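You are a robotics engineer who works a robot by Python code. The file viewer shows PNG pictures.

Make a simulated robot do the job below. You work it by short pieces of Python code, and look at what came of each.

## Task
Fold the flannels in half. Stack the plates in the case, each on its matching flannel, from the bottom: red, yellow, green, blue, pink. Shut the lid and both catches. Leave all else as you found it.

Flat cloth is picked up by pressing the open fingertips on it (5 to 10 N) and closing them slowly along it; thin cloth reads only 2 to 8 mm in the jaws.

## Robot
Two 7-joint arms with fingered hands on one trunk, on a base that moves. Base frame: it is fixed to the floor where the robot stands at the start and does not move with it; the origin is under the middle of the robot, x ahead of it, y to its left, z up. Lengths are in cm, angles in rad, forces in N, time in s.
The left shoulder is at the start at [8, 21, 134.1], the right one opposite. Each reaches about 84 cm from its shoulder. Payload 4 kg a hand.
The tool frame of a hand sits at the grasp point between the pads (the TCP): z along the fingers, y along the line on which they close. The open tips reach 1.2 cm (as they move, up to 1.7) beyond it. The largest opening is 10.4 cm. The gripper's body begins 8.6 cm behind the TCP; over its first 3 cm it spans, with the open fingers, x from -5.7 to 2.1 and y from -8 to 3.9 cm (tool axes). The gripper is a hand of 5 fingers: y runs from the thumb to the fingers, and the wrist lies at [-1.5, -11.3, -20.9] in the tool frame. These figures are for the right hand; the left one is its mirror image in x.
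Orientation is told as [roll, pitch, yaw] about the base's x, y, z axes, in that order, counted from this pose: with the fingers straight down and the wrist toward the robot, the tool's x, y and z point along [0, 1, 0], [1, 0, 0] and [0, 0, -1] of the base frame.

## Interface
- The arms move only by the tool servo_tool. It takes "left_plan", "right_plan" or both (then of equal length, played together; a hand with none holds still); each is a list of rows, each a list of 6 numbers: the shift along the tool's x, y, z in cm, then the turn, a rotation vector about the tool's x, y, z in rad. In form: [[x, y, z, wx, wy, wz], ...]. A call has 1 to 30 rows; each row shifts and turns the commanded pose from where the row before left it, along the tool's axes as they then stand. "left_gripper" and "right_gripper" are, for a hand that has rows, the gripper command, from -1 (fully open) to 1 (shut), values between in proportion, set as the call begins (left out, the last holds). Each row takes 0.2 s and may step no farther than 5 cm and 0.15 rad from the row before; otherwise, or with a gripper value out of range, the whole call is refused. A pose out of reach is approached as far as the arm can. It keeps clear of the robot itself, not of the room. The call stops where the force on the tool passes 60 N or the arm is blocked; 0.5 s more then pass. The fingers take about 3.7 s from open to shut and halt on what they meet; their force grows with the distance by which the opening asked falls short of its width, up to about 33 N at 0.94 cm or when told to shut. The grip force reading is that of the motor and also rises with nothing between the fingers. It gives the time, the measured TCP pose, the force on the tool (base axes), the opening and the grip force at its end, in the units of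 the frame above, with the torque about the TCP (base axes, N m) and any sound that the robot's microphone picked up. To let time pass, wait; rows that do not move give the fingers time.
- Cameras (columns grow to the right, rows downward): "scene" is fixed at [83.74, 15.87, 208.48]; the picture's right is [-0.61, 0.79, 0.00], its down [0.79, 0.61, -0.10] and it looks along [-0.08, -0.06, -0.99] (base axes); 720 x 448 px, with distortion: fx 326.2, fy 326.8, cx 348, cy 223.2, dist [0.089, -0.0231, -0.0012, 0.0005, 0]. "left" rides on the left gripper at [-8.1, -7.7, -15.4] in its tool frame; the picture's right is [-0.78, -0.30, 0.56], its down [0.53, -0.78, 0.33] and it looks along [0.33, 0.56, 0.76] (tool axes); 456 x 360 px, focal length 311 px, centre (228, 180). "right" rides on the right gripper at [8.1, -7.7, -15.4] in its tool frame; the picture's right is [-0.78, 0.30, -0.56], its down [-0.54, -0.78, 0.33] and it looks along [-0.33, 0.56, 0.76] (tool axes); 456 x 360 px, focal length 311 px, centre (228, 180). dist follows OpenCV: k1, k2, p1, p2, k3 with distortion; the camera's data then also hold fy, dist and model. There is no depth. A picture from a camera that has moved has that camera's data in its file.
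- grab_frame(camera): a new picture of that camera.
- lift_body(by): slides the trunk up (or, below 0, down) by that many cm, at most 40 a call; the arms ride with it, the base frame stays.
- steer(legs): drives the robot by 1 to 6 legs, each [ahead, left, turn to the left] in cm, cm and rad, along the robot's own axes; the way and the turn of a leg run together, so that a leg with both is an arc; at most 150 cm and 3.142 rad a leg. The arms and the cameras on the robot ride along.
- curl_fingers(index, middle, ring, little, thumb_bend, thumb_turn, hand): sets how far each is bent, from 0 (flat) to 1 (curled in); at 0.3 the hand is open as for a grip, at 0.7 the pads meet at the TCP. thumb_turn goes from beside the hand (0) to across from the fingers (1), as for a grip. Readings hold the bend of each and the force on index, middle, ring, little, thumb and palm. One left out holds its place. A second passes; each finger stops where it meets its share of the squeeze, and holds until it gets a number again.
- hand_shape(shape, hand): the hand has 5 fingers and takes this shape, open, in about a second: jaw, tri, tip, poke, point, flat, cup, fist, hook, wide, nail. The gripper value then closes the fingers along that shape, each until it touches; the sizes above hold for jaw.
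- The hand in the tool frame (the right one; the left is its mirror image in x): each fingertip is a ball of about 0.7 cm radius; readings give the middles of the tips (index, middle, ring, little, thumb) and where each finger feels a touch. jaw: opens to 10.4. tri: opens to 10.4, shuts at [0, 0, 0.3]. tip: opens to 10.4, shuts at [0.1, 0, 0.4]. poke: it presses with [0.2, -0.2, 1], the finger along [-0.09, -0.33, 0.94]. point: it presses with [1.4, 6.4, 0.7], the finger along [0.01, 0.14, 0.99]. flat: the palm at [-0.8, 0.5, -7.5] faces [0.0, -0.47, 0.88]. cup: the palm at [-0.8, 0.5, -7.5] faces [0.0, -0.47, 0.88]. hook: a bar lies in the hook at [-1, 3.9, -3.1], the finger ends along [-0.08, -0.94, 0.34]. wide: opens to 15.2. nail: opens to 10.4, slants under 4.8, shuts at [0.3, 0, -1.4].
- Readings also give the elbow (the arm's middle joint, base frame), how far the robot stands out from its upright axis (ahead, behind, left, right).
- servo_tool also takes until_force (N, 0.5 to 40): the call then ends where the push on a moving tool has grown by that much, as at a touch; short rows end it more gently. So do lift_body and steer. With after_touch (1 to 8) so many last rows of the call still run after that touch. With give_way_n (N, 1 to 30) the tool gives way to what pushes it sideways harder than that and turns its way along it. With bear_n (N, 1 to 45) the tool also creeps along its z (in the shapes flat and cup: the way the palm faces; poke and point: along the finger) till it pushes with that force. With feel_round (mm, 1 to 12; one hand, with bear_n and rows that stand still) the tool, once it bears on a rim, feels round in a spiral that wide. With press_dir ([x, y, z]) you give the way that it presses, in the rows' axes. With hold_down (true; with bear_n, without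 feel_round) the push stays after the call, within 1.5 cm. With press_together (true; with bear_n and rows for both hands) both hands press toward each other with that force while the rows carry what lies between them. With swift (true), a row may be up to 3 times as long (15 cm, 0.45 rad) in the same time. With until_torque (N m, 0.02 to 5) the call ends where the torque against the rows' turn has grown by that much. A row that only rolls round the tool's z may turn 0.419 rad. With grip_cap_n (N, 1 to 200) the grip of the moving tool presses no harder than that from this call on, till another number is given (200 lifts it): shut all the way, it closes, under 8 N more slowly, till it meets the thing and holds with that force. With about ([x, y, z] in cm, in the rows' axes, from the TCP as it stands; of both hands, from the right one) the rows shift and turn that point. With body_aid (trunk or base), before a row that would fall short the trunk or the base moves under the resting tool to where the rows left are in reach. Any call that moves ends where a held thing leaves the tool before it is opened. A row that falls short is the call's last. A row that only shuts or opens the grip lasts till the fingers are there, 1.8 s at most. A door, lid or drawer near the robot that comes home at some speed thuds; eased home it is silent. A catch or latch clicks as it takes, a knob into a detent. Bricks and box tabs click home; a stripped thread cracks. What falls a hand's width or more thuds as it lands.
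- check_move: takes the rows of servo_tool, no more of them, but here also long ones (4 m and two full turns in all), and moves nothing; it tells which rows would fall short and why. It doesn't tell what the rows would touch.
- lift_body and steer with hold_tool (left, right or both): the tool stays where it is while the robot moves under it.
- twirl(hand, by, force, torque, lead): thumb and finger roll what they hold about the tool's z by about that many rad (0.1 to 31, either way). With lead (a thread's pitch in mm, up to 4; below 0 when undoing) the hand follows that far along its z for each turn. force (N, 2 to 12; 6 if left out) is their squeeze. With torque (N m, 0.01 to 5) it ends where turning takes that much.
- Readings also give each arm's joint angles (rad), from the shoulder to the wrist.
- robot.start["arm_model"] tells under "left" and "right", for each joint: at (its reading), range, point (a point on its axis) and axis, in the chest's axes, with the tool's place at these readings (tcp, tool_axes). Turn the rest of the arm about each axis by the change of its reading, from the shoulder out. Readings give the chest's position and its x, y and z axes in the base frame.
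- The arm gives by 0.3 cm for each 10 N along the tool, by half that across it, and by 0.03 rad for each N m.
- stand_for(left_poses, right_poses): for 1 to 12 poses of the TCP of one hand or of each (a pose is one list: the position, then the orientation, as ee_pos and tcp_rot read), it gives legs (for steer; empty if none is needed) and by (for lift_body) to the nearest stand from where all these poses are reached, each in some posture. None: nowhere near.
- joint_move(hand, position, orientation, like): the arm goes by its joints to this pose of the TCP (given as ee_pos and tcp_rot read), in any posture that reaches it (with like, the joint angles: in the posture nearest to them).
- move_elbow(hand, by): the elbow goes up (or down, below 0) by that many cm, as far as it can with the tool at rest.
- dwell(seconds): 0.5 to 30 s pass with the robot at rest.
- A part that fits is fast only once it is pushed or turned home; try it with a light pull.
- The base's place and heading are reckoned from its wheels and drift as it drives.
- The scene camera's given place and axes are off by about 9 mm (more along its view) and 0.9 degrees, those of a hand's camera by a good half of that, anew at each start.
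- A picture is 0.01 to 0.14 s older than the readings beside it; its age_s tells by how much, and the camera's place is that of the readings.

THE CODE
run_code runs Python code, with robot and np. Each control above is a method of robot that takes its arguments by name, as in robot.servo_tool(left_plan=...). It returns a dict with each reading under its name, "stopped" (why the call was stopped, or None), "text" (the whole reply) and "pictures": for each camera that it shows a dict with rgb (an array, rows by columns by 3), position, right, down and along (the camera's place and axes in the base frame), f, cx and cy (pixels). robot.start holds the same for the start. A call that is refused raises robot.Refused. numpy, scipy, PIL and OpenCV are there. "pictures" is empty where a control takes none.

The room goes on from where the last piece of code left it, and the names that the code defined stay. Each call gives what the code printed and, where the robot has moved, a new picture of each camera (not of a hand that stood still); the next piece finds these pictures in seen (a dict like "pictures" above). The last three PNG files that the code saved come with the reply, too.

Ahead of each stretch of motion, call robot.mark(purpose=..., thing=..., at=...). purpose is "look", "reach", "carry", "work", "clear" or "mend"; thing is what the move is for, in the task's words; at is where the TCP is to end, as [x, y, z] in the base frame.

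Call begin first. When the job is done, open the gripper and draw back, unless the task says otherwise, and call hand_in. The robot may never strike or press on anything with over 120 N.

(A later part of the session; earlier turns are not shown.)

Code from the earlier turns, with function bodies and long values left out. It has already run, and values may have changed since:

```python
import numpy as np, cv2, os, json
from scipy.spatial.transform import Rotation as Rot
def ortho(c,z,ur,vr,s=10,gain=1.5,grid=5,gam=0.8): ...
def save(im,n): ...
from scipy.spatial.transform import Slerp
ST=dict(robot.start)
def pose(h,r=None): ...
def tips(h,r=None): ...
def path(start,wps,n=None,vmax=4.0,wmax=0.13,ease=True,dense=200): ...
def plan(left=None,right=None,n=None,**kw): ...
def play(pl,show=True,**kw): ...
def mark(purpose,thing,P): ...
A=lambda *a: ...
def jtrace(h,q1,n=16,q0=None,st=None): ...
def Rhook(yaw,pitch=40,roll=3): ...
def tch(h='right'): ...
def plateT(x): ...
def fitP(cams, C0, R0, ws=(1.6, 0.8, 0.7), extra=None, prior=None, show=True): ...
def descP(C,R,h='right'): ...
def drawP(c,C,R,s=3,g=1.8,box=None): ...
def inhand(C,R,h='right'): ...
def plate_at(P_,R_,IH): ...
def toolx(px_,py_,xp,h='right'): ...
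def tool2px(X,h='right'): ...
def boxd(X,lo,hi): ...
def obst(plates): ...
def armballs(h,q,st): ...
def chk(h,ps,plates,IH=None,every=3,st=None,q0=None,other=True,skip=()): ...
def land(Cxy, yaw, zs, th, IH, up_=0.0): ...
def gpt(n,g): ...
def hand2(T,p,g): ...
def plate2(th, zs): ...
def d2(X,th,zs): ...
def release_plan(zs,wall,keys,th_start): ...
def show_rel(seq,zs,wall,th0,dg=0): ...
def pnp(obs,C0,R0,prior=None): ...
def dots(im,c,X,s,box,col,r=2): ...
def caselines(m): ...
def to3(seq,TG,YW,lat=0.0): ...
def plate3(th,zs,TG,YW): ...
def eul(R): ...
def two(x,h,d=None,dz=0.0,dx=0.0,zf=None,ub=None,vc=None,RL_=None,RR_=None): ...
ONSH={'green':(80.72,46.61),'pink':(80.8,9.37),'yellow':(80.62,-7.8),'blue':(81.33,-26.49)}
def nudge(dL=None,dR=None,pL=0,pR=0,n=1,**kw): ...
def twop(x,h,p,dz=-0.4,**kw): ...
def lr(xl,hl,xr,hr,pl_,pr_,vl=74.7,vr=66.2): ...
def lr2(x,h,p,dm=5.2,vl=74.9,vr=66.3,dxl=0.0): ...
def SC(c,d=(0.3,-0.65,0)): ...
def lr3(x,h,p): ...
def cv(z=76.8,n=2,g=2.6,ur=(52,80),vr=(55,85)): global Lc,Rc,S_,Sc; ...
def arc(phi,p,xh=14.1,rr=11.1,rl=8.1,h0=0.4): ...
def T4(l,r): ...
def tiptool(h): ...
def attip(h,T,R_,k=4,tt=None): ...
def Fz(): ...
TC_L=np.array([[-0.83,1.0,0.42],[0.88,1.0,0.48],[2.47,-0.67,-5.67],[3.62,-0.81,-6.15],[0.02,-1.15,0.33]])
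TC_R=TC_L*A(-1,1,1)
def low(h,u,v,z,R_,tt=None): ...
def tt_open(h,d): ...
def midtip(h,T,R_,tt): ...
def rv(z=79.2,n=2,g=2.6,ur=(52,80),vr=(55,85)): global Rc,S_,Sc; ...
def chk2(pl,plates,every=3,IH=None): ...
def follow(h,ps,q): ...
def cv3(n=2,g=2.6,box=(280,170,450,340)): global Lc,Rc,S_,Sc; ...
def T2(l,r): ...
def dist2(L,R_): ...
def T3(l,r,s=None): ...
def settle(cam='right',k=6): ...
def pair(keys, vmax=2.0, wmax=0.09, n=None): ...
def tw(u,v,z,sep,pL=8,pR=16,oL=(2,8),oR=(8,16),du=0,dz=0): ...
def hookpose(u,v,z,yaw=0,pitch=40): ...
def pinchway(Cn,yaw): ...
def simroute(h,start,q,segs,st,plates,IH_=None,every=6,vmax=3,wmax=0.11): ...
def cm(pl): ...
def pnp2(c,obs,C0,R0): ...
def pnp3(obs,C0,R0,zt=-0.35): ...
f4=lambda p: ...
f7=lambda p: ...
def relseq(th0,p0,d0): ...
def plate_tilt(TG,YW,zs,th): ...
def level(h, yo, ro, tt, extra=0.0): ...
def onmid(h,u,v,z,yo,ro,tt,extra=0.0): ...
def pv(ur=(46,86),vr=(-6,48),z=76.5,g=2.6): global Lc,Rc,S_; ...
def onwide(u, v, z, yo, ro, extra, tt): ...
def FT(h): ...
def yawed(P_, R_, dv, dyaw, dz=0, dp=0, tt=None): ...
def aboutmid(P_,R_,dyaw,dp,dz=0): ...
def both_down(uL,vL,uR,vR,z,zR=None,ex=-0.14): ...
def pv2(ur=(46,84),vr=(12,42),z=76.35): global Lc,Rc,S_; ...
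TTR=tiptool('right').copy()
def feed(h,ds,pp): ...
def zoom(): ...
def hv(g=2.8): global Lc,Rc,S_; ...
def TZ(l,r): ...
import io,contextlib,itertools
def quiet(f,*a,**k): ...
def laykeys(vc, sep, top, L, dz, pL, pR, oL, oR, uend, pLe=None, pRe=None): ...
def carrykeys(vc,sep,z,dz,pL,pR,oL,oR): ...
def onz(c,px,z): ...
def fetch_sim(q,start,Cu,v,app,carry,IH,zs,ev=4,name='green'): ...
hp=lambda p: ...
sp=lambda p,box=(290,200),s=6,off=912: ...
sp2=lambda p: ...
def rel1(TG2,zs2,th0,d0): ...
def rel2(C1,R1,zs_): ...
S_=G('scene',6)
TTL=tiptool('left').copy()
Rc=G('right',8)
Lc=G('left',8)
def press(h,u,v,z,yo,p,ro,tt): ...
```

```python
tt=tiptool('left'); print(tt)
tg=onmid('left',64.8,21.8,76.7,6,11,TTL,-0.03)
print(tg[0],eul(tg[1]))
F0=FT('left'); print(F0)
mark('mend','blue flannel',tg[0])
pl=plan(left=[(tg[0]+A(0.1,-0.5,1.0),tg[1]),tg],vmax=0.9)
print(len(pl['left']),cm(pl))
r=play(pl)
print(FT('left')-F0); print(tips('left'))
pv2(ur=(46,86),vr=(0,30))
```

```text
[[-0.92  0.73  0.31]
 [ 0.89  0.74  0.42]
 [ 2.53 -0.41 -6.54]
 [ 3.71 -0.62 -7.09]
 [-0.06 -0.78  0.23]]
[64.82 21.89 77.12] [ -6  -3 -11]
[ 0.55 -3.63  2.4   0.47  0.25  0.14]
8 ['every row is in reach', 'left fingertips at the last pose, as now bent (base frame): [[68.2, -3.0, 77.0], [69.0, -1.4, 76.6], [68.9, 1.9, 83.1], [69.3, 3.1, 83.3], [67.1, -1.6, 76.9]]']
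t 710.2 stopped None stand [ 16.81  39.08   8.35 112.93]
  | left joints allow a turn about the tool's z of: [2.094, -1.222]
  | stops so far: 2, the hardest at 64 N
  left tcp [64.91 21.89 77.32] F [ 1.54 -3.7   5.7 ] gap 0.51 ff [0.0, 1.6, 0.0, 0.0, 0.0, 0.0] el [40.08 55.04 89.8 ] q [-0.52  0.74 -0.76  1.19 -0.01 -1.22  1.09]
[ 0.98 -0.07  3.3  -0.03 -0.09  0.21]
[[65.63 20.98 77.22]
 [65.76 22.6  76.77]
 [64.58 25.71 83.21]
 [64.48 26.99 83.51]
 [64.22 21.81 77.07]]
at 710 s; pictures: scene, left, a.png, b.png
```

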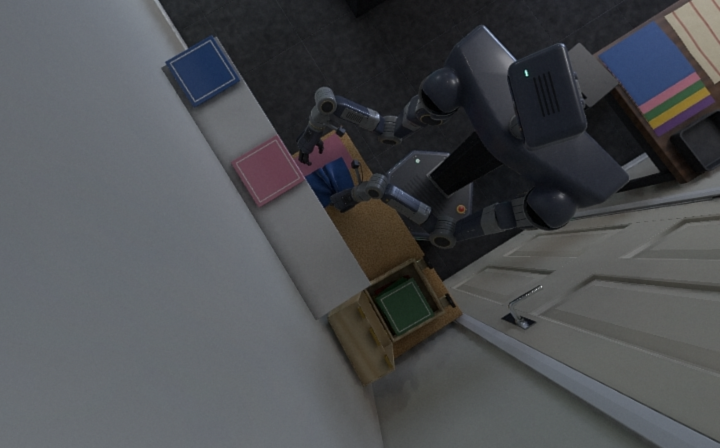

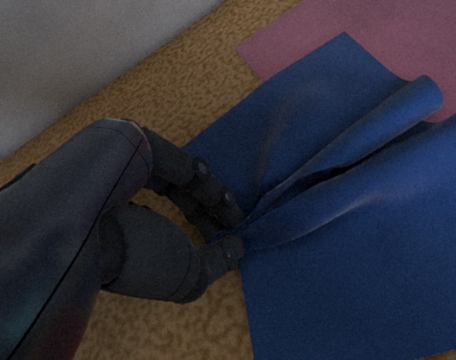

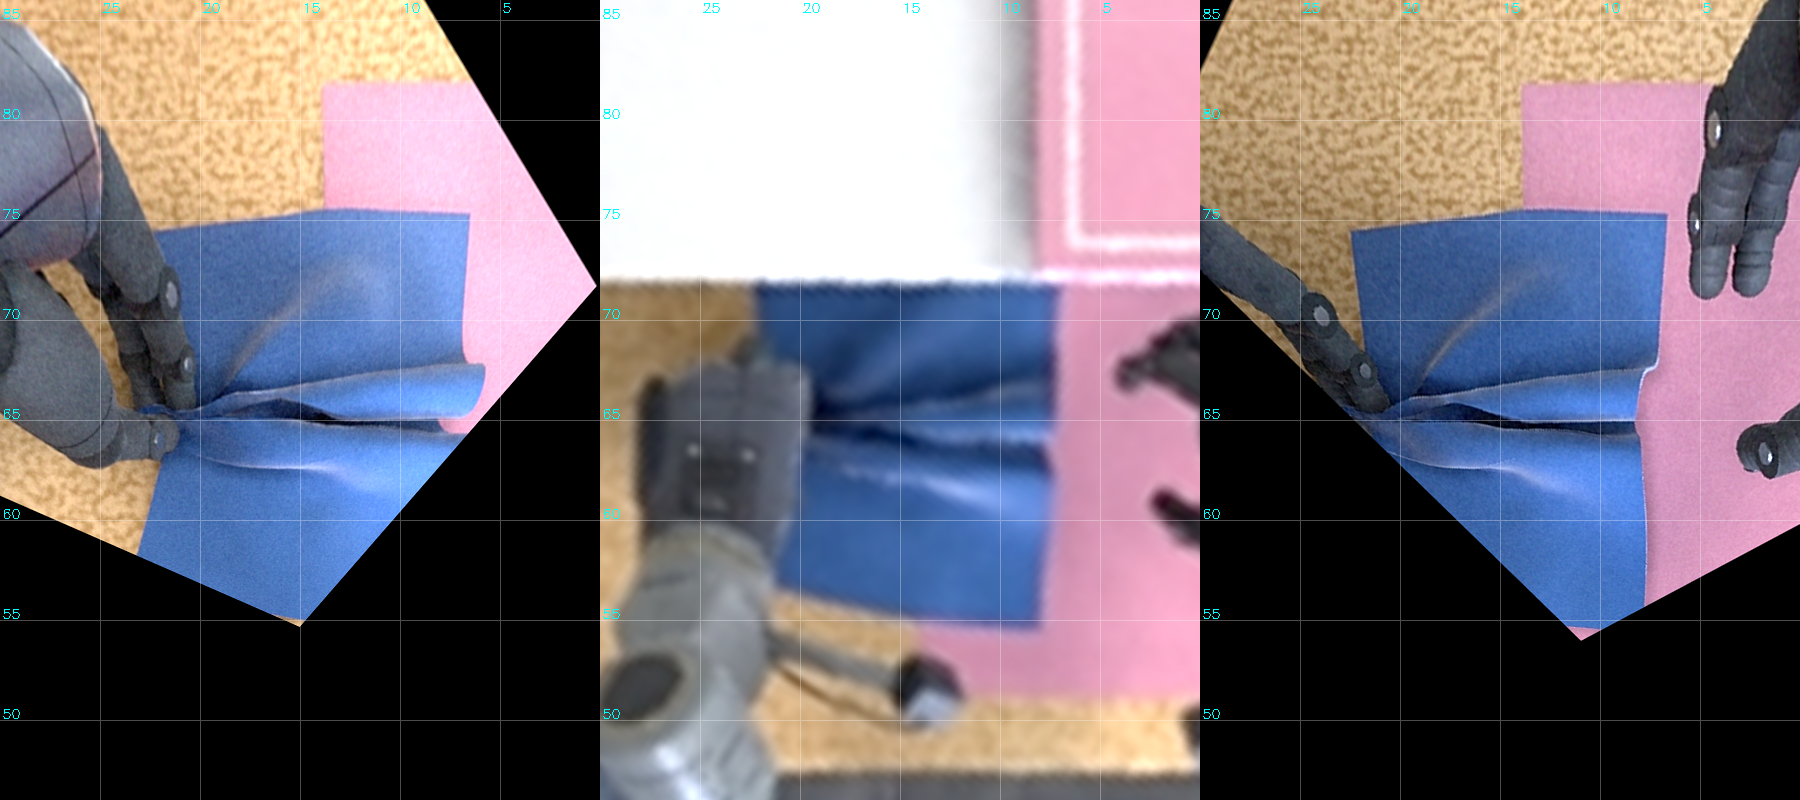

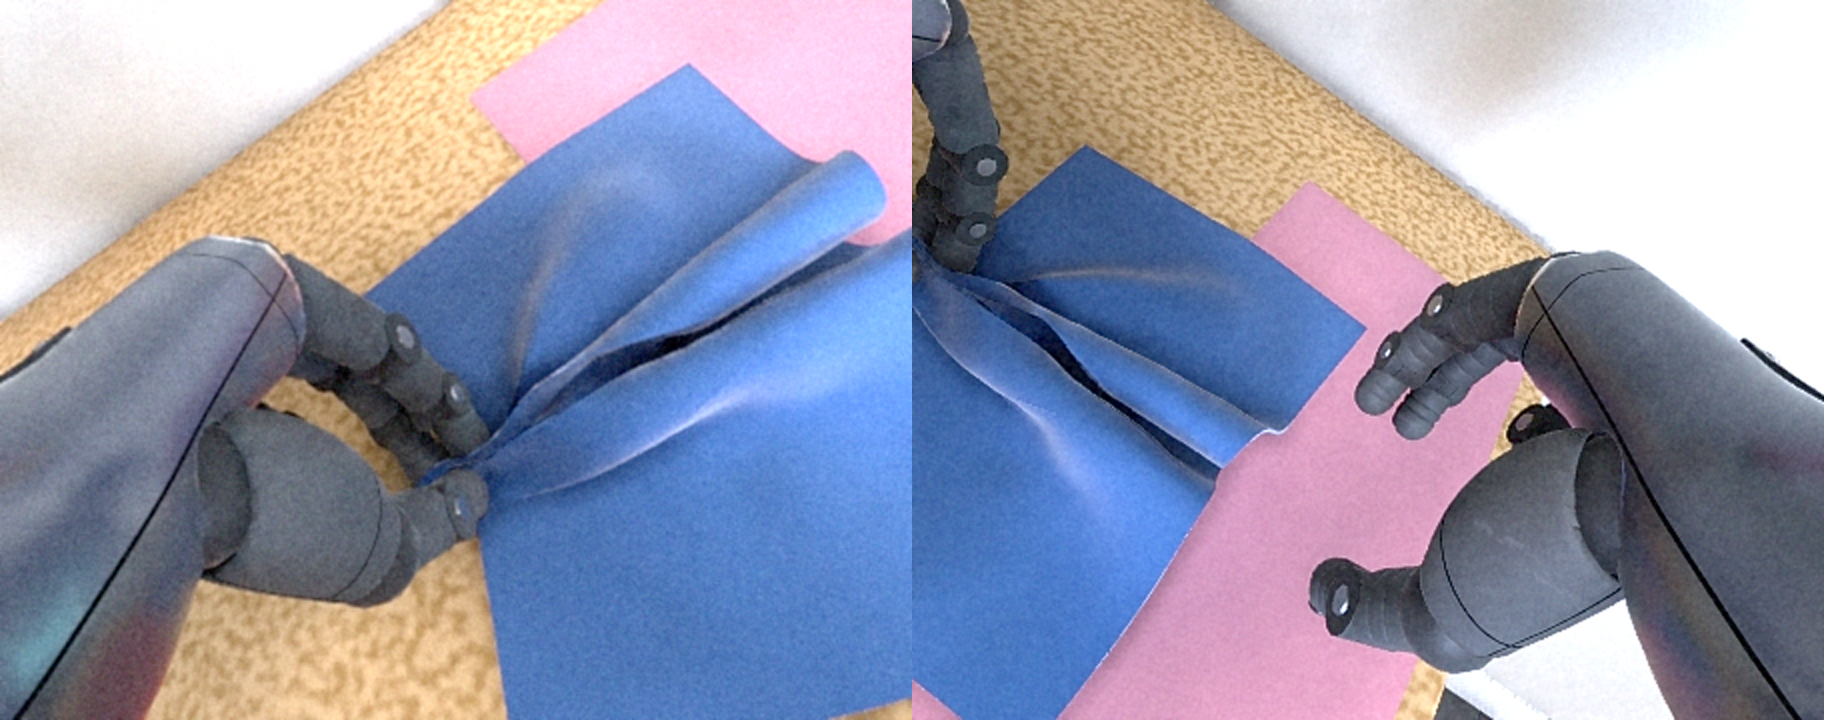

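```python
def sprd(uL,vL,uR,vR,z,oL=(15,4,22),oR=(28,12,16)):
    return press('left',uL,vL,z,*oL,TC_L),press('right',uR,vR,z,*oR,TC_R)
for oL,oR in [((15,4,22),(28,12,16)),((12,2,24),(28,12,18)),((10,0,20),(30,10,18)),((15,0,25),(25,8,20))]:
    print(oL,oR,[np.round(dist2(*sprd(*k,76.8,oL,oR))[0],1) for k in [(58.6,18.5,72,16.5),(56.5,20.5,75.3,18.5),(54,23,78.5,21),(54,27,78.5,25)]])
    L_,R_=sprd(58.6,18.5,72,16.5,76.8,oL,oR)
    print('  L',np.round(L_[0]+TC_L@L_[1].T,1).tolist()); print('  R',np.round(R_[0]+TC_R@R_[1].T,1).tolist())
```

```text
(15, 4, 22) (28, 12, 16) [np.float64(6.3), np.float64(8.6), np.float64(12.1), np.float64(12.1)]
  L [[58.1, 17.0, 77.5], [58.6, 18.5, 76.8], [57.6, 22.7, 81.8], [57.8, 23.9, 81.8], [56.3, 18.3, 77.1]]
  R [[73.4, 18.2, 77.4], [74.3, 16.8, 76.9], [73.4, 12.7, 81.9], [73.8, 11.5, 82.0], [72.0, 16.5, 76.8]]
(12, 2, 24) (28, 12, 18) [np.float64(7.0), np.float64(9.3), np.float64(12.7), np.float64(12.7)]
  L [[58.3, 17.0, 77.5], [58.6, 18.5, 76.8], [57.6, 22.8, 81.7], [57.7, 24.0, 81.7], [56.3, 18.2, 77.2]]
  R [[73.4, 18.2, 77.4], [74.3, 16.8, 76.8], [73.5, 12.5, 81.7], [73.9, 11.4, 81.8], [72.0, 16.5, 76.8]]
(10, 0, 20) (30, 10, 18) [np.float64(6.5), np.float64(8.4), np.float64(11.7), np.float64(11.7)]
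  L [[58.3, 16.9, 77.4], [58.6, 18.5, 76.8], [57.6, 22.3, 82.0], [57.7, 23.6, 82.1], [56.4, 18.1, 77.2]]
  R [[71.1, 17.8, 77.4], [72.0, 16.5, 76.8], [71.5, 12.3, 81.8], [72.0, 11.1, 81.9], [69.7, 16.1, 76.8]]
(15, 0, 25) (25, 8, 20) [np.float64(7.1), np.float64(9.0), np.float64(12.2), np.float64(12.2)]
  L [[58.2, 17.0, 77.6], [58.6, 18.5, 76.8], [58.0, 22.8, 81.7], [58.2, 24.1, 81.7], [56.3, 18.4, 77.3]]
  R [[71.2, 17.9, 77.4], [72.0, 16.5, 76.8], [71.4, 12.2, 81.8], [71.8, 11.0, 81.8], [69.7, 16.3, 76.9]]
at 710 s; pictures: none, as the robot has not moved
```

```python
oL=(15,2,22); oR=(28,9,17)
PLn,RLn=pose('left')
k0=sprd(59.0,18.8,72.6,16.8,76.8,oL,oR)
up_=lambda k,d:(k[0]+A(*d),k[1])
PRn,RRn=pose('right')
pl=plan(left=[(PLn+A(-0.2,0,2.0),RLn),up_(k0[0],(2.5,1.5,4.0)),up_(k0[0],(0,0,2.5))],right=[up_(k0[1],(-3,-8,5)),up_(k0[1],(0,-1.5,3.0))],vmax=2.0)
print(len(pl['left']),cm(pl)); 
ks=[k0,sprd(56.9,20.8,75.8,18.8,76.8,oL,oR),sprd(54.6,23.3,79,21.3,76.8,oL,oR),sprd(54.6,27.5,79,25.5,76.8,oL,oR)]
full={h:pl[h]+path(pl[h][-1],[k[i] for k in ks],n=20,vmax=1.5) for i,h in enumerate(('left','right'))}
print(len(full['left']),len(full['right']))
chk2(full,ONSH,2)
print(cm(full))
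```

```text
9 ['every row is in reach', 'left fingertips at the last pose, as now bent (base frame): [[60.2, -3.8, 79.9], [61.2, -2.4, 79.2], [62.4, 1.7, 85.0], [63.0, 2.9, 85.0], [59.4, -2.3, 79.6]]', 'right fingertips at the last pose, as now bent (base frame): [[74.5, -8.9, 80.7], [74.8, -10.5, 80.2], [70.8, -14.3, 84.7], [70.8, -15.6, 85.0], [68.7, -10.5, 79.6]]']
29 29
 0  l [64.9 21.9 77.8] q[-0.5  0.8 -0.7  1.2  0.  -1.2  1.1] 0.2 table#8 r [65.1  4.5 82.6] q[ 1.   0.4 -0.1  1.7  0.7 -1.7 -0.6] 5.0 table#11 | apart 7.5
 2  l [64.  21.7 80.2] q[-0.5  0.8 -0.7  1.2  0.1 -1.2  1. ] 2.5 table#8 r [67.1  7.1 82.5] q[ 0.9  0.5 -0.1  1.6  0.8 -1.7 -0.7] 4.8 table#11 | apart 8.2
 4  l [61.5 20.5 81.4] q[-0.5  0.7 -0.7  1.3  0.1 -1.2  1. ] 3.6 table#8 r [69.1 10.3 82.1] q[ 0.9  0.5 -0.1  1.5  0.9 -1.7 -0.7] 4.3 table#11 | apart 9.1
 6  l [59.  19.2 81. ] q[-0.5  0.7 -0.7  1.4  0.2 -1.2  1. ] 3.2 table#8 r [70.6 13.6 81.1] q[ 0.8  0.5 -0.2  1.5  0.9 -1.6 -0.7] 3.3 table#11 | apart 8.3
 8  l [57.8 18.5 80. ] q[-0.5  0.6 -0.7  1.4  0.1 -1.2  1. ] 2.2 table#8 r [71.3 15.4 80.4] q[ 0.7  0.5 -0.2  1.5  0.9 -1.6 -0.7] 2.5 table#11 | apart 7.0
10  l [57.8 18.5 79.2] q[-0.5  0.6 -0.7  1.4  0.1 -1.1  1. ] 1.5 table#8 r [71.3 15.7 79.4] q[ 0.7  0.5 -0.2  1.5  0.9 -1.5 -0.7] 1.6 table#11 | apart 6.6
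11  l [57.8 18.5 78.5] q[-0.5  0.6 -0.8  1.4  0.1 -1.1  1. ] 0.7 table#8 r [71.3 16.  78.6] q[ 0.7  0.4 -0.2  1.4  0.9 -1.5 -0.7] 0.8 table#11 | apart 6.3
12  l [57.8 18.5 77.8] q[-0.5  0.6 -0.8  1.3  0.1 -1.1  1. ] 0.0 table#8 r [71.3 16.3 77.9] q[ 0.7  0.4 -0.2  1.4  0.9 -1.5 -0.7] 0.0 table#11 | apart 5.9
13  l [57.5 18.8 77.5] q[-0.5  0.6 -0.8  1.4  0.1 -1.1  1. ] -0.3 table#8 r [71.3 17.  77.4] q[ 0.7  0.4 -0.2  1.4  0.9 -1.5 -0.7] -0.5 table#11 | apart 5.7
14  l [57.  19.2 77.5] q[-0.5  0.6 -0.8  1.4  0.1 -1.1  1. ] -0.3 table#8 r [71.9 17.6 77.4] q[ 0.7  0.4 -0.2  1.4  0.9 -1.5 -0.7] -0.5 table#11 | apart 5.8
15  l [56.5 19.7 77.5] q[-0.5  0.5 -0.8  1.4  0.1 -1.1  1. ] -0.3 table#8 r [72.7 18.  77.4] q[ 0.7  0.4 -0.2  1.4  0.8 -1.4 -0.7] -0.5 table#11 | apart 5.8
16  l [56.  20.2 77.5] q[-0.5  0.5 -0.8  1.5  0.1 -1.1  1. ] -0.3 table#8 r [73.5 18.3 77.4] q[ 0.7  0.5 -0.2  1.4  0.8 -1.4 -0.7] -0.5 table#11 | apart 6.0
17  l [55.4 20.7 77.5] q[-0.4  0.5 -0.8  1.5  0.1 -1.1  1. ] -0.3 table#8 r [74.2 18.7 77.4] q[ 0.7  0.5 -0.2  1.4  0.8 -1.4 -0.7] -0.5 table#11 | apart 6.3
18  l [54.9 21.2 77.5] q[-0.4  0.5 -0.8  1.5  0.  -1.1  1. ] -0.3 table#8 r [75.  19.2 77.4] q[ 0.6  0.5 -0.2  1.3  0.8 -1.4 -0.7] -0.5 table#11 | apart 5.8
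19  l [54.3 21.6 77.5] q[-0.4  0.5 -0.8  1.5  0.  -1.2  1. ] -0.3 table#8 r [75.7 19.6 77.4] q[ 0.6  0.5 -0.2  1.3  0.8 -1.4 -0.6] -0.5 table#11 | apart 5.3
20  l [53.8 22.1 77.5] q[-0.4  0.4 -0.8  1.6  0.  -1.2  1. ] -0.3 table#8 r [76.5 20.  77.4] q[ 0.6  0.5 -0.2  1.3  0.8 -1.3 -0.6] -0.5 table#11 | apart 5.0
21  l [53.5 22.8 77.5] q[-0.4  0.4 -0.8  1.6  0.  -1.2  1. ] -0.3 table#8 r [77.2 20.5 77.4] q[ 0.6  0.5 -0.2  1.3  0.8 -1.3 -0.6] -0.5 table#11 | apart 4.9
22  l [53.4 23.5 77.5] q[-0.4  0.4 -0.8  1.6  0.  -1.2  0.9] -0.3 table#8 r [77.7 21.2 77.4] q[ 0.6  0.6 -0.2  1.2  0.8 -1.3 -0.6] -0.5 table#11 | apart 5.2
23  l [53.4 24.2 77.5] q[-0.3  0.4 -0.8  1.6  0.  -1.2  0.9] -0.3 table#8 r [77.7 22.1 77.4] q[ 0.6  0.6 -0.2  1.2  0.8 -1.3 -0.6] -0.5 table#11 | apart 5.6
24  l [53.4 24.9 77.5] q[-0.3  0.3 -0.8  1.7  0.  -1.2  0.9] -0.3 table#8 r [77.7 22.9 77.4] q[ 0.5  0.5 -0.3  1.3  0.8 -1.3 -0.6] -0.5 table#11 | apart 6.0
25  l [53.4 25.6 77.5] q[-0.3  0.3 -0.8  1.7  0.  -1.2  0.9] -0.3 table#8 r [77.7 23.8 77.4] q[ 0.5  0.5 -0.3  1.3  0.8 -1.3 -0.6] -0.5 table#11 | apart 6.5
26  l [53.4 26.4 77.5] q[-0.3  0.3 -0.8  1.7  0.  -1.2  0.8] -0.3 table#8 r [77.7 24.7 77.4] q[ 0.5  0.5 -0.3  1.3  0.8 -1.3 -0.5] -0.5 table#11 | apart 7.0
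27  l [53.4 26.9 77.5] q[-0.3  0.3 -0.8  1.7  0.  -1.2  0.8] -0.3 table#8 r [77.7 25.3 77.4] q[ 0.5  0.5 -0.3  1.3  0.8 -1.3 -0.5] -0.5 table#11 | apart 7.3
28  l [53.4 27.2 77.5] q[-0.3  0.3 -0.8  1.7  0.  -1.2  0.8] -0.3 table#8 r [77.7 25.6 77.4] q[ 0.5  0.5 -0.3  1.3  0.8 -1.3 -0.5] -0.5 table#11 | apart 7.5
['every row is in reach', 'left fingertips at the last pose, as now bent (base frame): [[59.1, 6.0, 77.4], [60.1, 7.3, 76.8], [61.3, 11.4, 82.5], [61.9, 12.6, 82.5], [58.3, 7.5, 77.2]]', 'right fingertips at the last pose, as now bent (base frame): [[84.1, -1.5, 77.7], [84.4, -3.1, 77.2], [80.4, -7.0, 81.7], [80.4, -8.2, 82.1], [78.2, -3.1, 76.6]]']
at 710 s; pictures: scene
```

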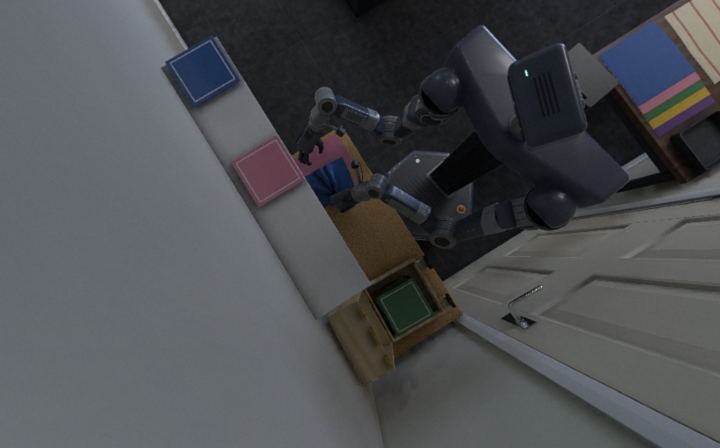

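```python
mark('mend','blue flannel',k0[0][0])
pl=plan(left=[(PLn+A(0,0.6,0.9),RLn),(PLn+A(-0.3,0.8,3.0),RLn),up_(k0[0],(2.5,2.0,4.2)),up_(k0[0],(0,0,2.5))],right=[up_(k0[1],(-3,-8,5)),up_(k0[1],(0,-1.5,3.0))],vmax=1.8)
pl={h:[pose(h)]*2+pl[h] for h in pl}
r=play(pl,left_gripper=0.65,right_gripper=0.65,grip_cap_n=200)
print(tips('left'),tips('right'))
pv2(ur=(46,86),vr=(0,30))
```

```text
t 714.1 stopped None stand [ 16.81  39.08   8.35 112.92]
  | left joints allow a turn about the tool's z of: [2.443, -1.92]
  | right joints allow a turn about the tool's z of: [1.92, -2.443]
  | stops so far: 2, the hardest at 64 N
  left tcp [57.72 18.48 79.79] F [-0.26 -4.02  0.2 ] gap 1.67 ff [0.0, 0.1, 0.1, 0.0, 0.1, 0.1] el [37.39 56.28 87.6 ] q [-0.51  0.62 -0.74  1.42  0.1  -1.19  1.01]
  right tcp [71.35 15.42 80.33] F [0.03 0.22 0.6 ] gap 1.79 ff [0.0, 0.0, 0.0, 0.1, 0.0, 0.0] el [37.04 12.54 85.1 ] q [ 0.74  0.45 -0.18  1.5   0.86 -1.56 -0.66]
[[59.01 17.08 79.81]
 [59.43 18.76 79.09]
 [57.97 22.91 84.  ]
 [58.28 24.1  84.21]
 [56.01 18.88 79.4 ]] [[72.36 16.97 80.46]
 [73.21 15.62 79.96]
 [71.97 11.28 84.59]
 [72.48 10.03 84.96]
 [69.83 14.76 79.79]]
at 714 s; pictures: scene, right, left, a.png, b.png
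```

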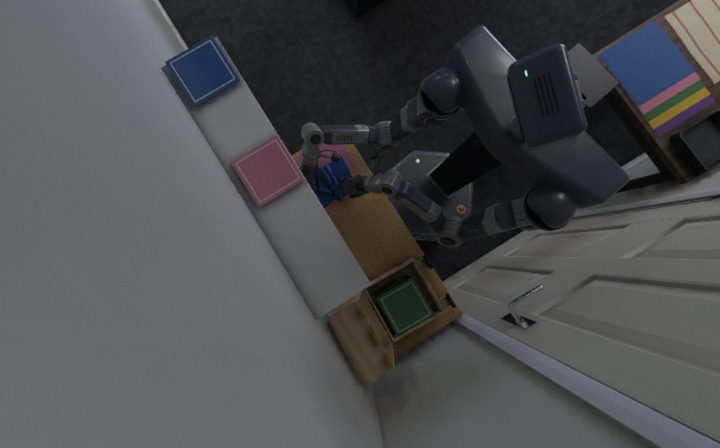

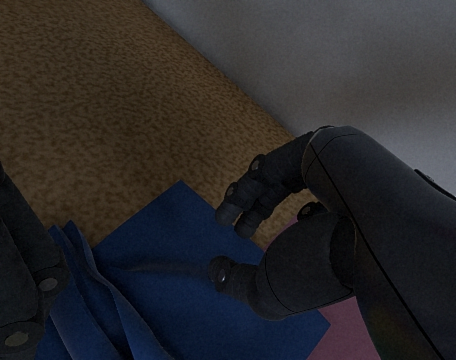

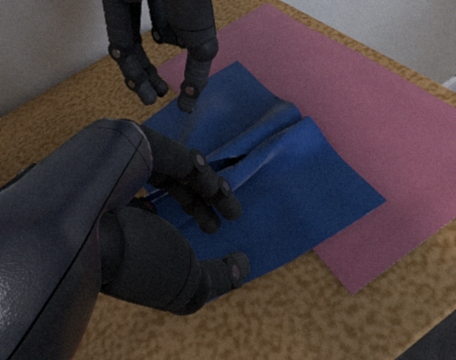

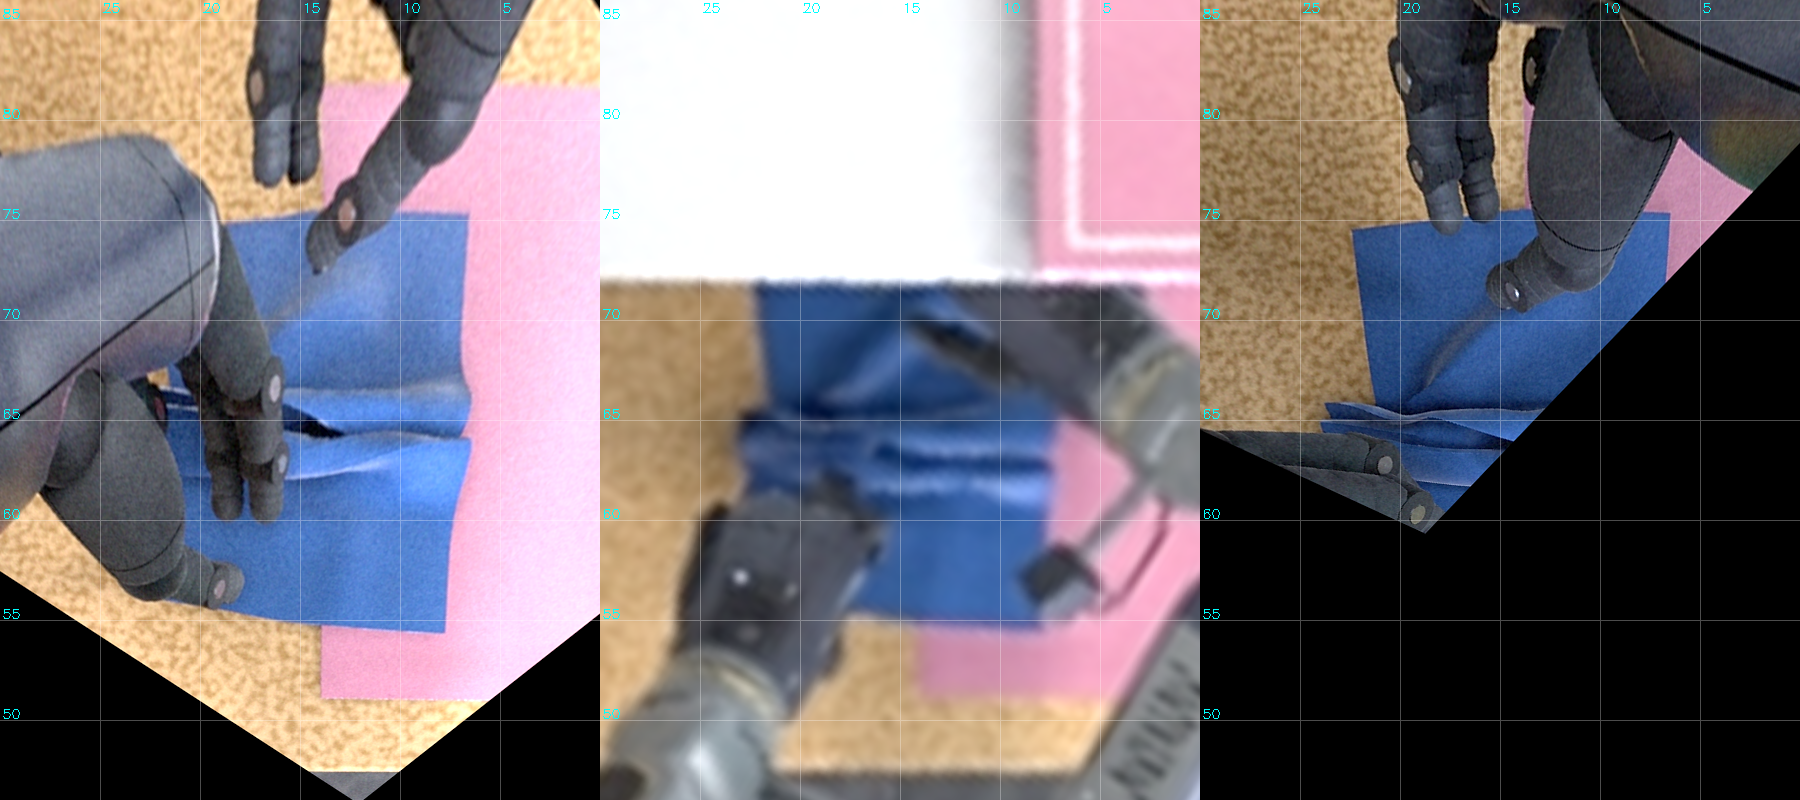

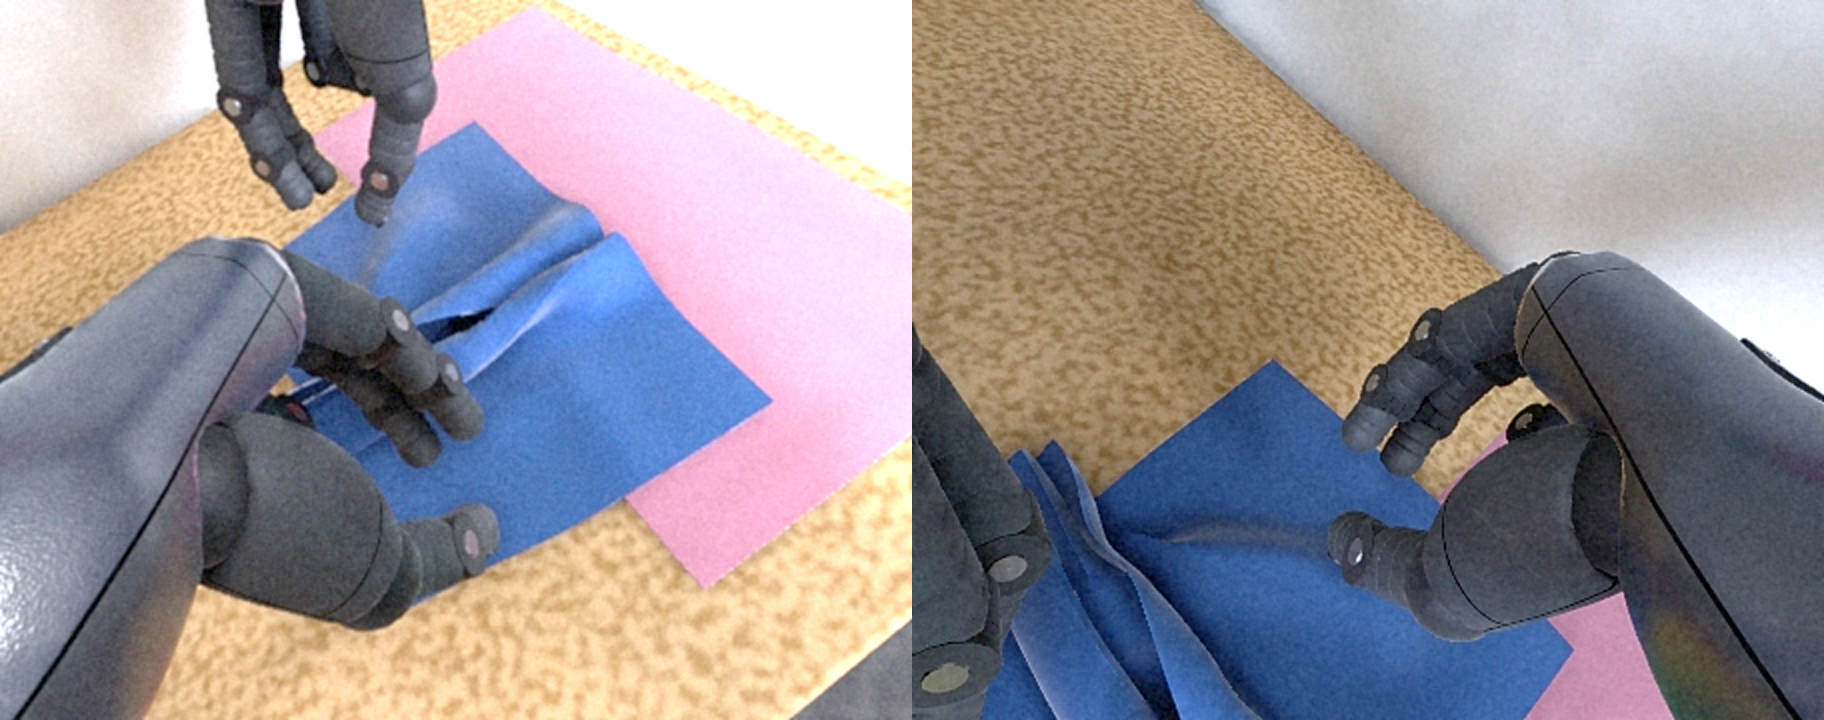

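```python
TL2=tiptool('left'); TR2=tiptool('right')
oL=(15,1,22); oR=(28,4,17)
def sprd(uL,vL,uR,vR,z,zR=None):
    return press('left',uL,vL,z,*oL,TL2),press('right',uR,vR,z if zR is None else zR,*oR,TR2)
k0=sprd(58.8,18.3,72.8,17.0,76.72)
for k,T in zip(k0,(TL2,TR2)): print(np.round(k[0]+T@k[1].T,2).tolist())
F0L=FT('left');F0R=FT('right')
pl=plan(left=[up_(k0[0],(0,0,0.7)),k0[0]],right=[up_(k0[1],(0,0,0.7)),k0[1]],vmax=1.0)
r=play(pl)
print(FT('left')-F0L,FT('right')-F0R); print(tips('left')[[0,1,4]],tips('right')[[0,1,4]])
```

```text
[[58.39, 16.63, 77.45], [58.8, 18.3, 76.72], [57.41, 22.48, 81.63], [57.71, 23.67, 81.83], [55.39, 18.42, 77.07]]
[[72.0, 18.37, 77.22], [72.8, 17.0, 76.72], [71.92, 12.86, 81.61], [72.46, 11.63, 81.98], [69.42, 16.14, 76.84]]
t 715.4 stopped None stand [ 16.81  39.08   8.35 112.93]
  | left joints allow a turn about the tool's z of: [2.269, -1.92]
  | right joints allow a turn about the tool's z of: [1.92, -2.269]
  | stops so far: 2, the hardest at 64 N
  left tcp [57.19 18.01 77.55] F [-0.68 -2.26  2.1 ] gap 1.67 ff [0.0, 0.7, 0.0, 0.0, 0.0, 0.0] el [36.5  56.38 87.1 ] q [-0.52  0.58 -0.74  1.38  0.07 -1.12  1.03]
  right tcp [70.98 16.79 77.4 ] F [-1.05  0.26  4.5 ] gap 1.79 ff [0.0, 0.6, 0.0, 0.1, 3.2, 0.0] el [36.68 13.26 84.9 ] q [ 0.7   0.43 -0.21  1.47  0.79 -1.53 -0.63]
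[-0.42  1.76  1.9  -0.27  0.13 -0.24] [-1.08  0.04  3.9   0.18  0.09  0.14]
[[58.48 16.61 77.58]
 [58.9  18.28 76.84]
 [55.48 18.4  77.16]] [[72.   18.34 77.39]
 [72.81 16.97 76.89]
 [69.43 16.1  77.  ]]
at 715 s; pictures: scene, right, left
```

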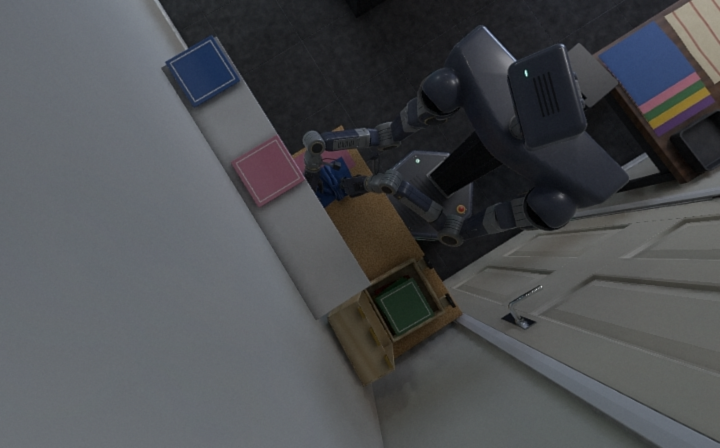

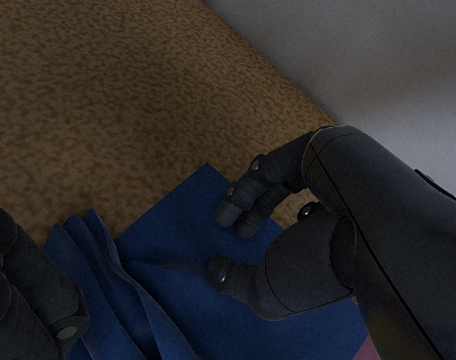

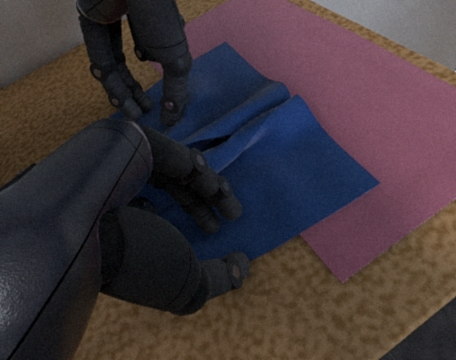

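```python
k1=sprd(55.8,20.8,77.0,19.5,76.60,76.68)
ka=sprd(58.7,18.35,72.9,17.05,76.60,76.68)
pl=plan(left=[ka[0],k1[0]],right=[ka[1],k1[1]],vmax=0.7)
r=play(pl)
print(FT('left')-F0L,FT('right')-F0R); print(tips('left')[[0,1,4]],tips('right')[[0,1,4]])
pv2(ur=(46,86),vr=(0,32))
```

```text
t 717.9 stopped None stand [ 16.81  39.08   8.35 112.93]
  | left joints allow a turn about the tool's z of: [3.316, -2.443]
  | right joints allow a turn about the tool's z of: [2.094, -1.396]
  | stops so far: 2, the hardest at 64 N
  left tcp [54.09 20.43 77.55] F [ 2.25 -5.99  4.8 ] gap 1.63 ff [0.0, 3.4, 0.0, 0.0, 0.1, 0.0] el [33.68 58.22 85.5 ] q [-0.47  0.46 -0.76  1.54  0.02 -1.17  1.01]
  right tcp [75.06 19.13 77.38] F [-5.42 -0.88  9.6 ] gap 1.69 ff [0.0, 0.0, 0.0, 0.0, 8.4, 0.0] el [39.74 12.79 86.1 ] q [ 0.61  0.53 -0.24  1.33  0.77 -1.44 -0.56]
[ 2.51 -1.97  4.6  -0.12  0.01 -0.29] [-5.45 -1.1   9.   -0.27  0.26  0.05]
[[55.38 19.03 77.57]
 [55.79 20.7  76.84]
 [52.38 20.82 77.17]] [[75.9  20.53 77.28]
 [76.51 19.05 76.79]
 [73.13 18.39 77.02]]
at 718 s; pictures: scene, right, left, a.png, b.png
```

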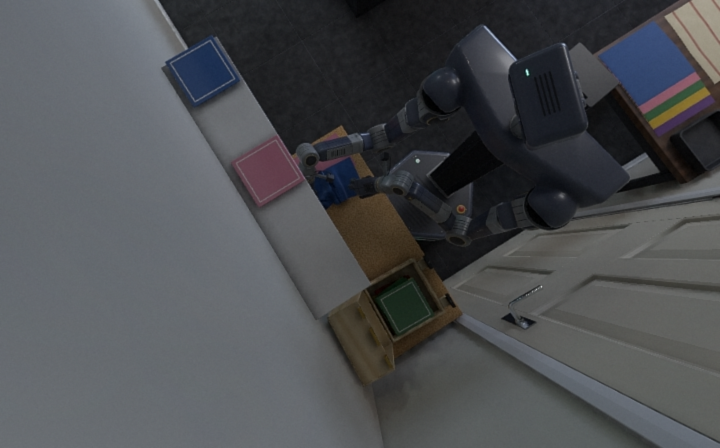

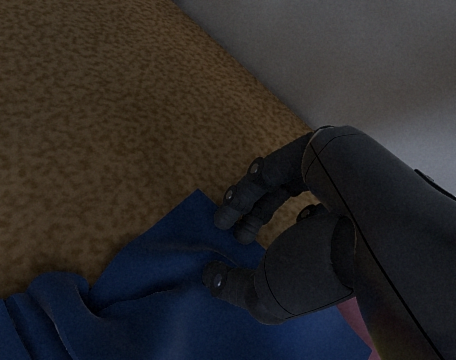

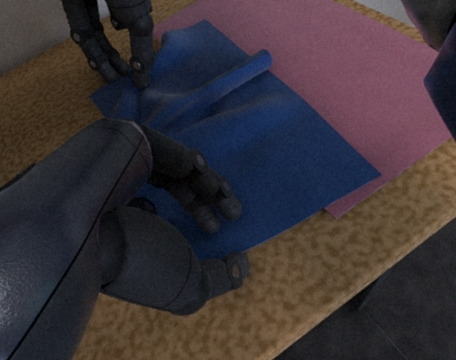

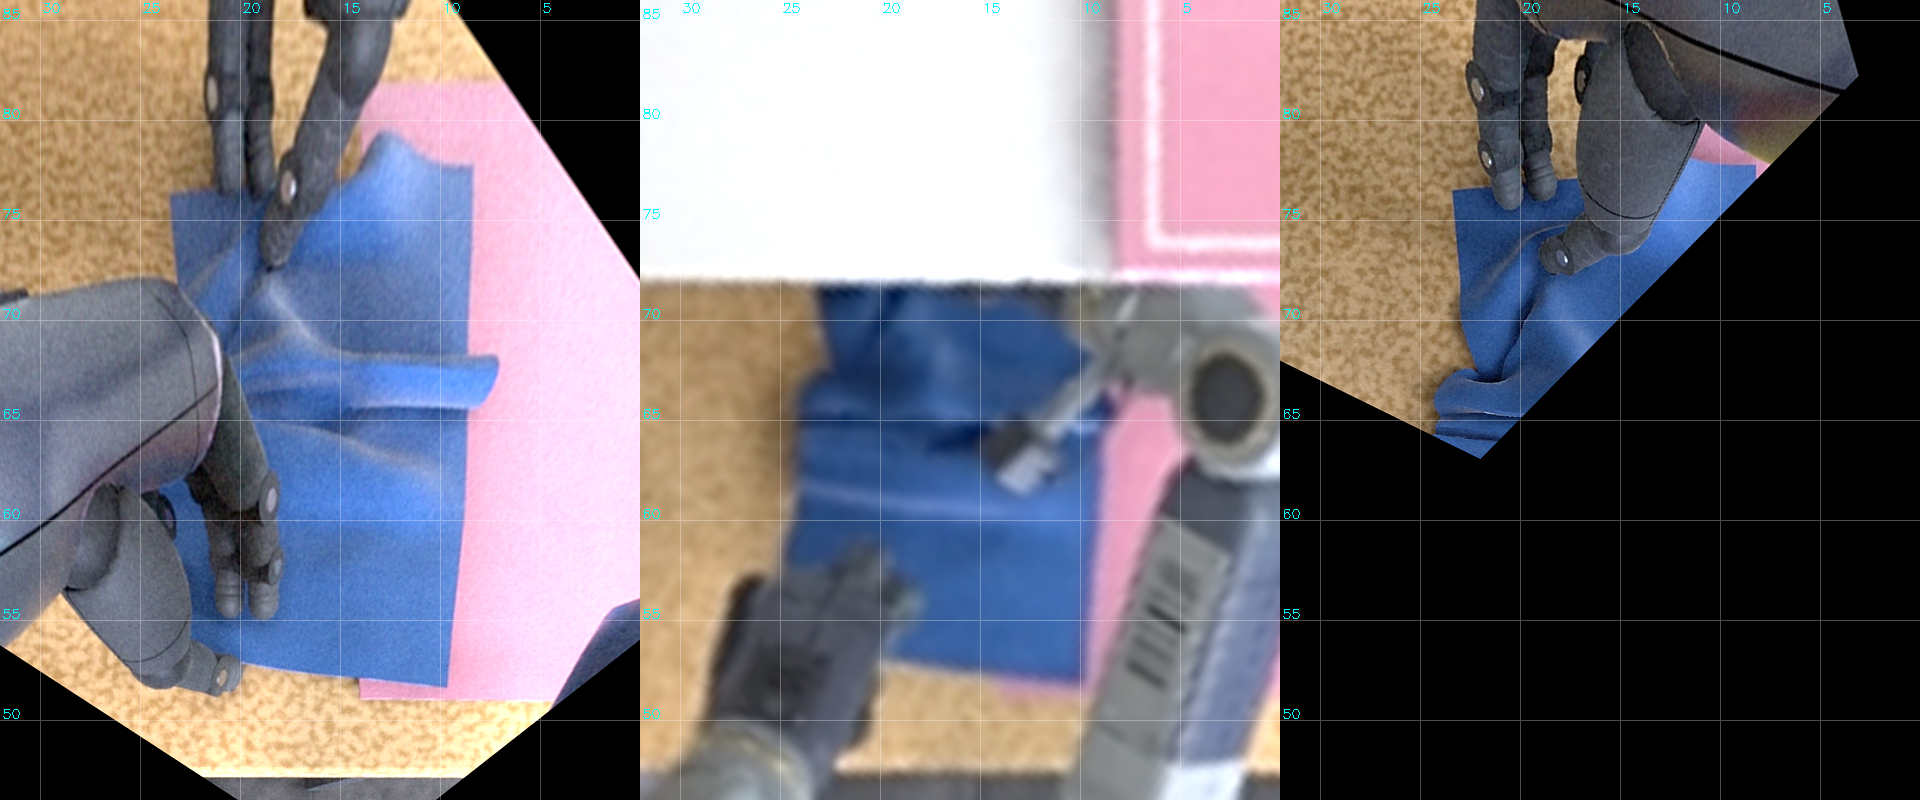

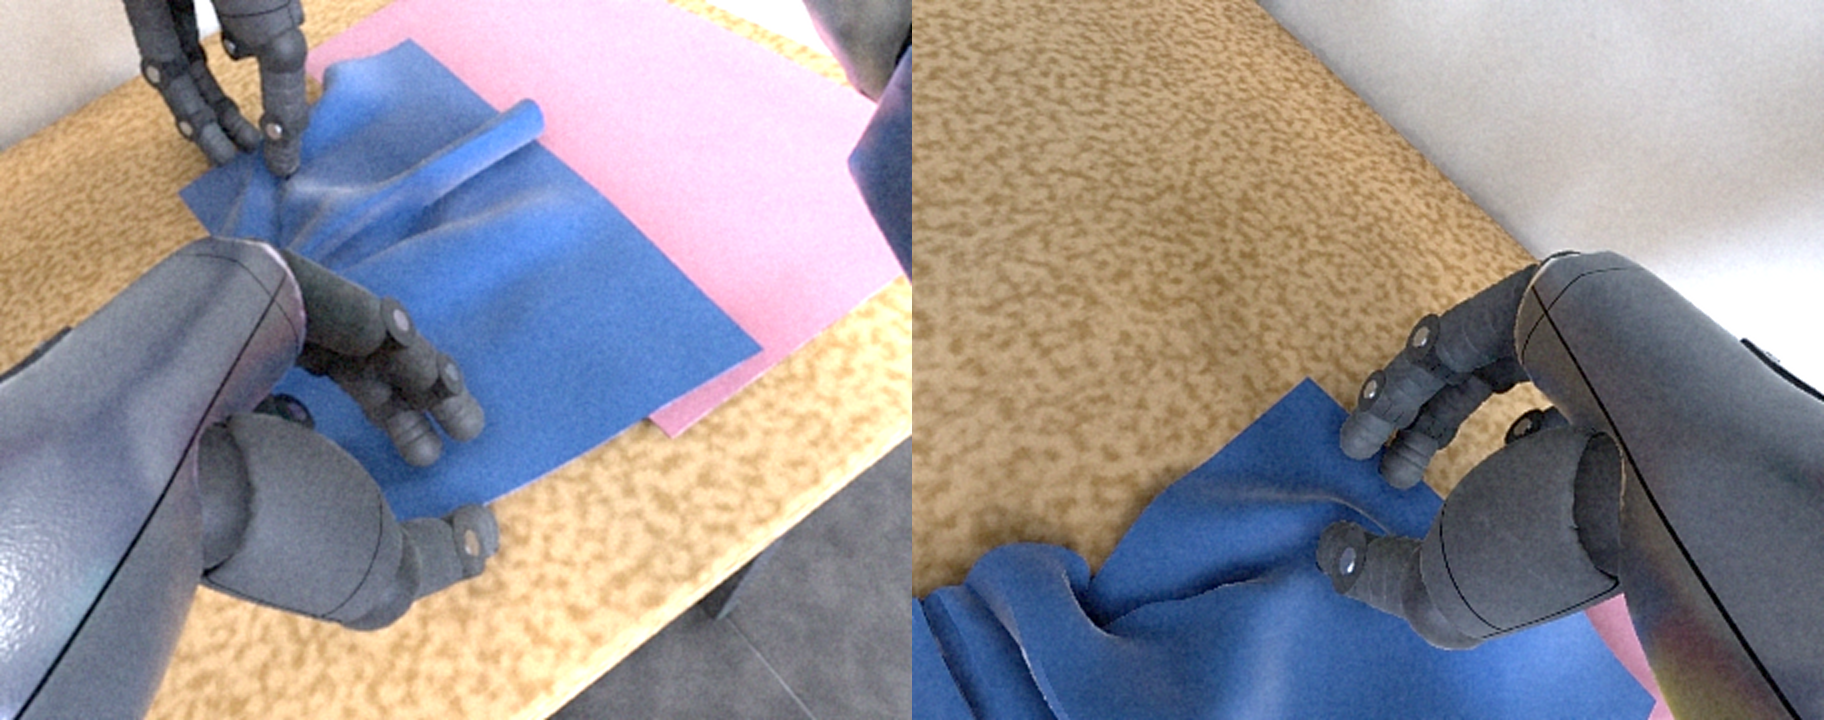

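```python
TR3=TC_R.copy(); oR=(28,-4,17)
kR=press('right',75.6,18.9,76.72,*oR,TR3); print(np.round(kR[0]+TR3@kR[1].T,2).tolist())
PRn,RRn=pose('right')
mid=((PRn+kR[0])/2+A(0,0,0.45),Slerp([0,1],Rot.from_matrix([RRn,kR[1]]))(0.5).as_matrix())
pl={'right':[(PRn+A(0,0,0.3),RRn),mid,(kR[0]+A(0,0,0.25),kR[1]),kR]}
r=play(pl,right_gripper=0.86)
print(FT('left')-F0L,FT('right')-F0R); print(tips('right')[[0,1,4]])
hv()
```

```text
[[74.87, 20.35, 77.28], [75.6, 18.9, 76.72], [76.02, 15.37, 82.24], [76.49, 14.21, 82.37], [73.37, 18.59, 77.26]]
t 719.2 stopped None stand [ 16.82  39.08   8.35 112.93]
  | right joints allow a turn about the tool's z of: [1.92, -1.222]
  | stops so far: 2, the hardest at 64 N
  right tcp [74.61 19.27 77.4 ] F [ 2.47 -0.07  4.  ] gap 0.61 ff [0.0, 0.0, 0.0, 0.0, 0.0, 0.1] el [41.3  12.31 87.  ] q [ 0.58  0.59 -0.27  1.3   0.71 -1.52 -0.48]
[ 1.45  0.1   5.9  -0.31  0.04 -0.27] [ 2.44 -0.29  3.4   0.17  0.07 -0.1 ]
[[74.95 20.48 77.2 ]
 [75.46 18.85 76.94]
 [74.09 19.24 77.43]]
at 719 s; pictures: scene, right, b.png, c.png
```

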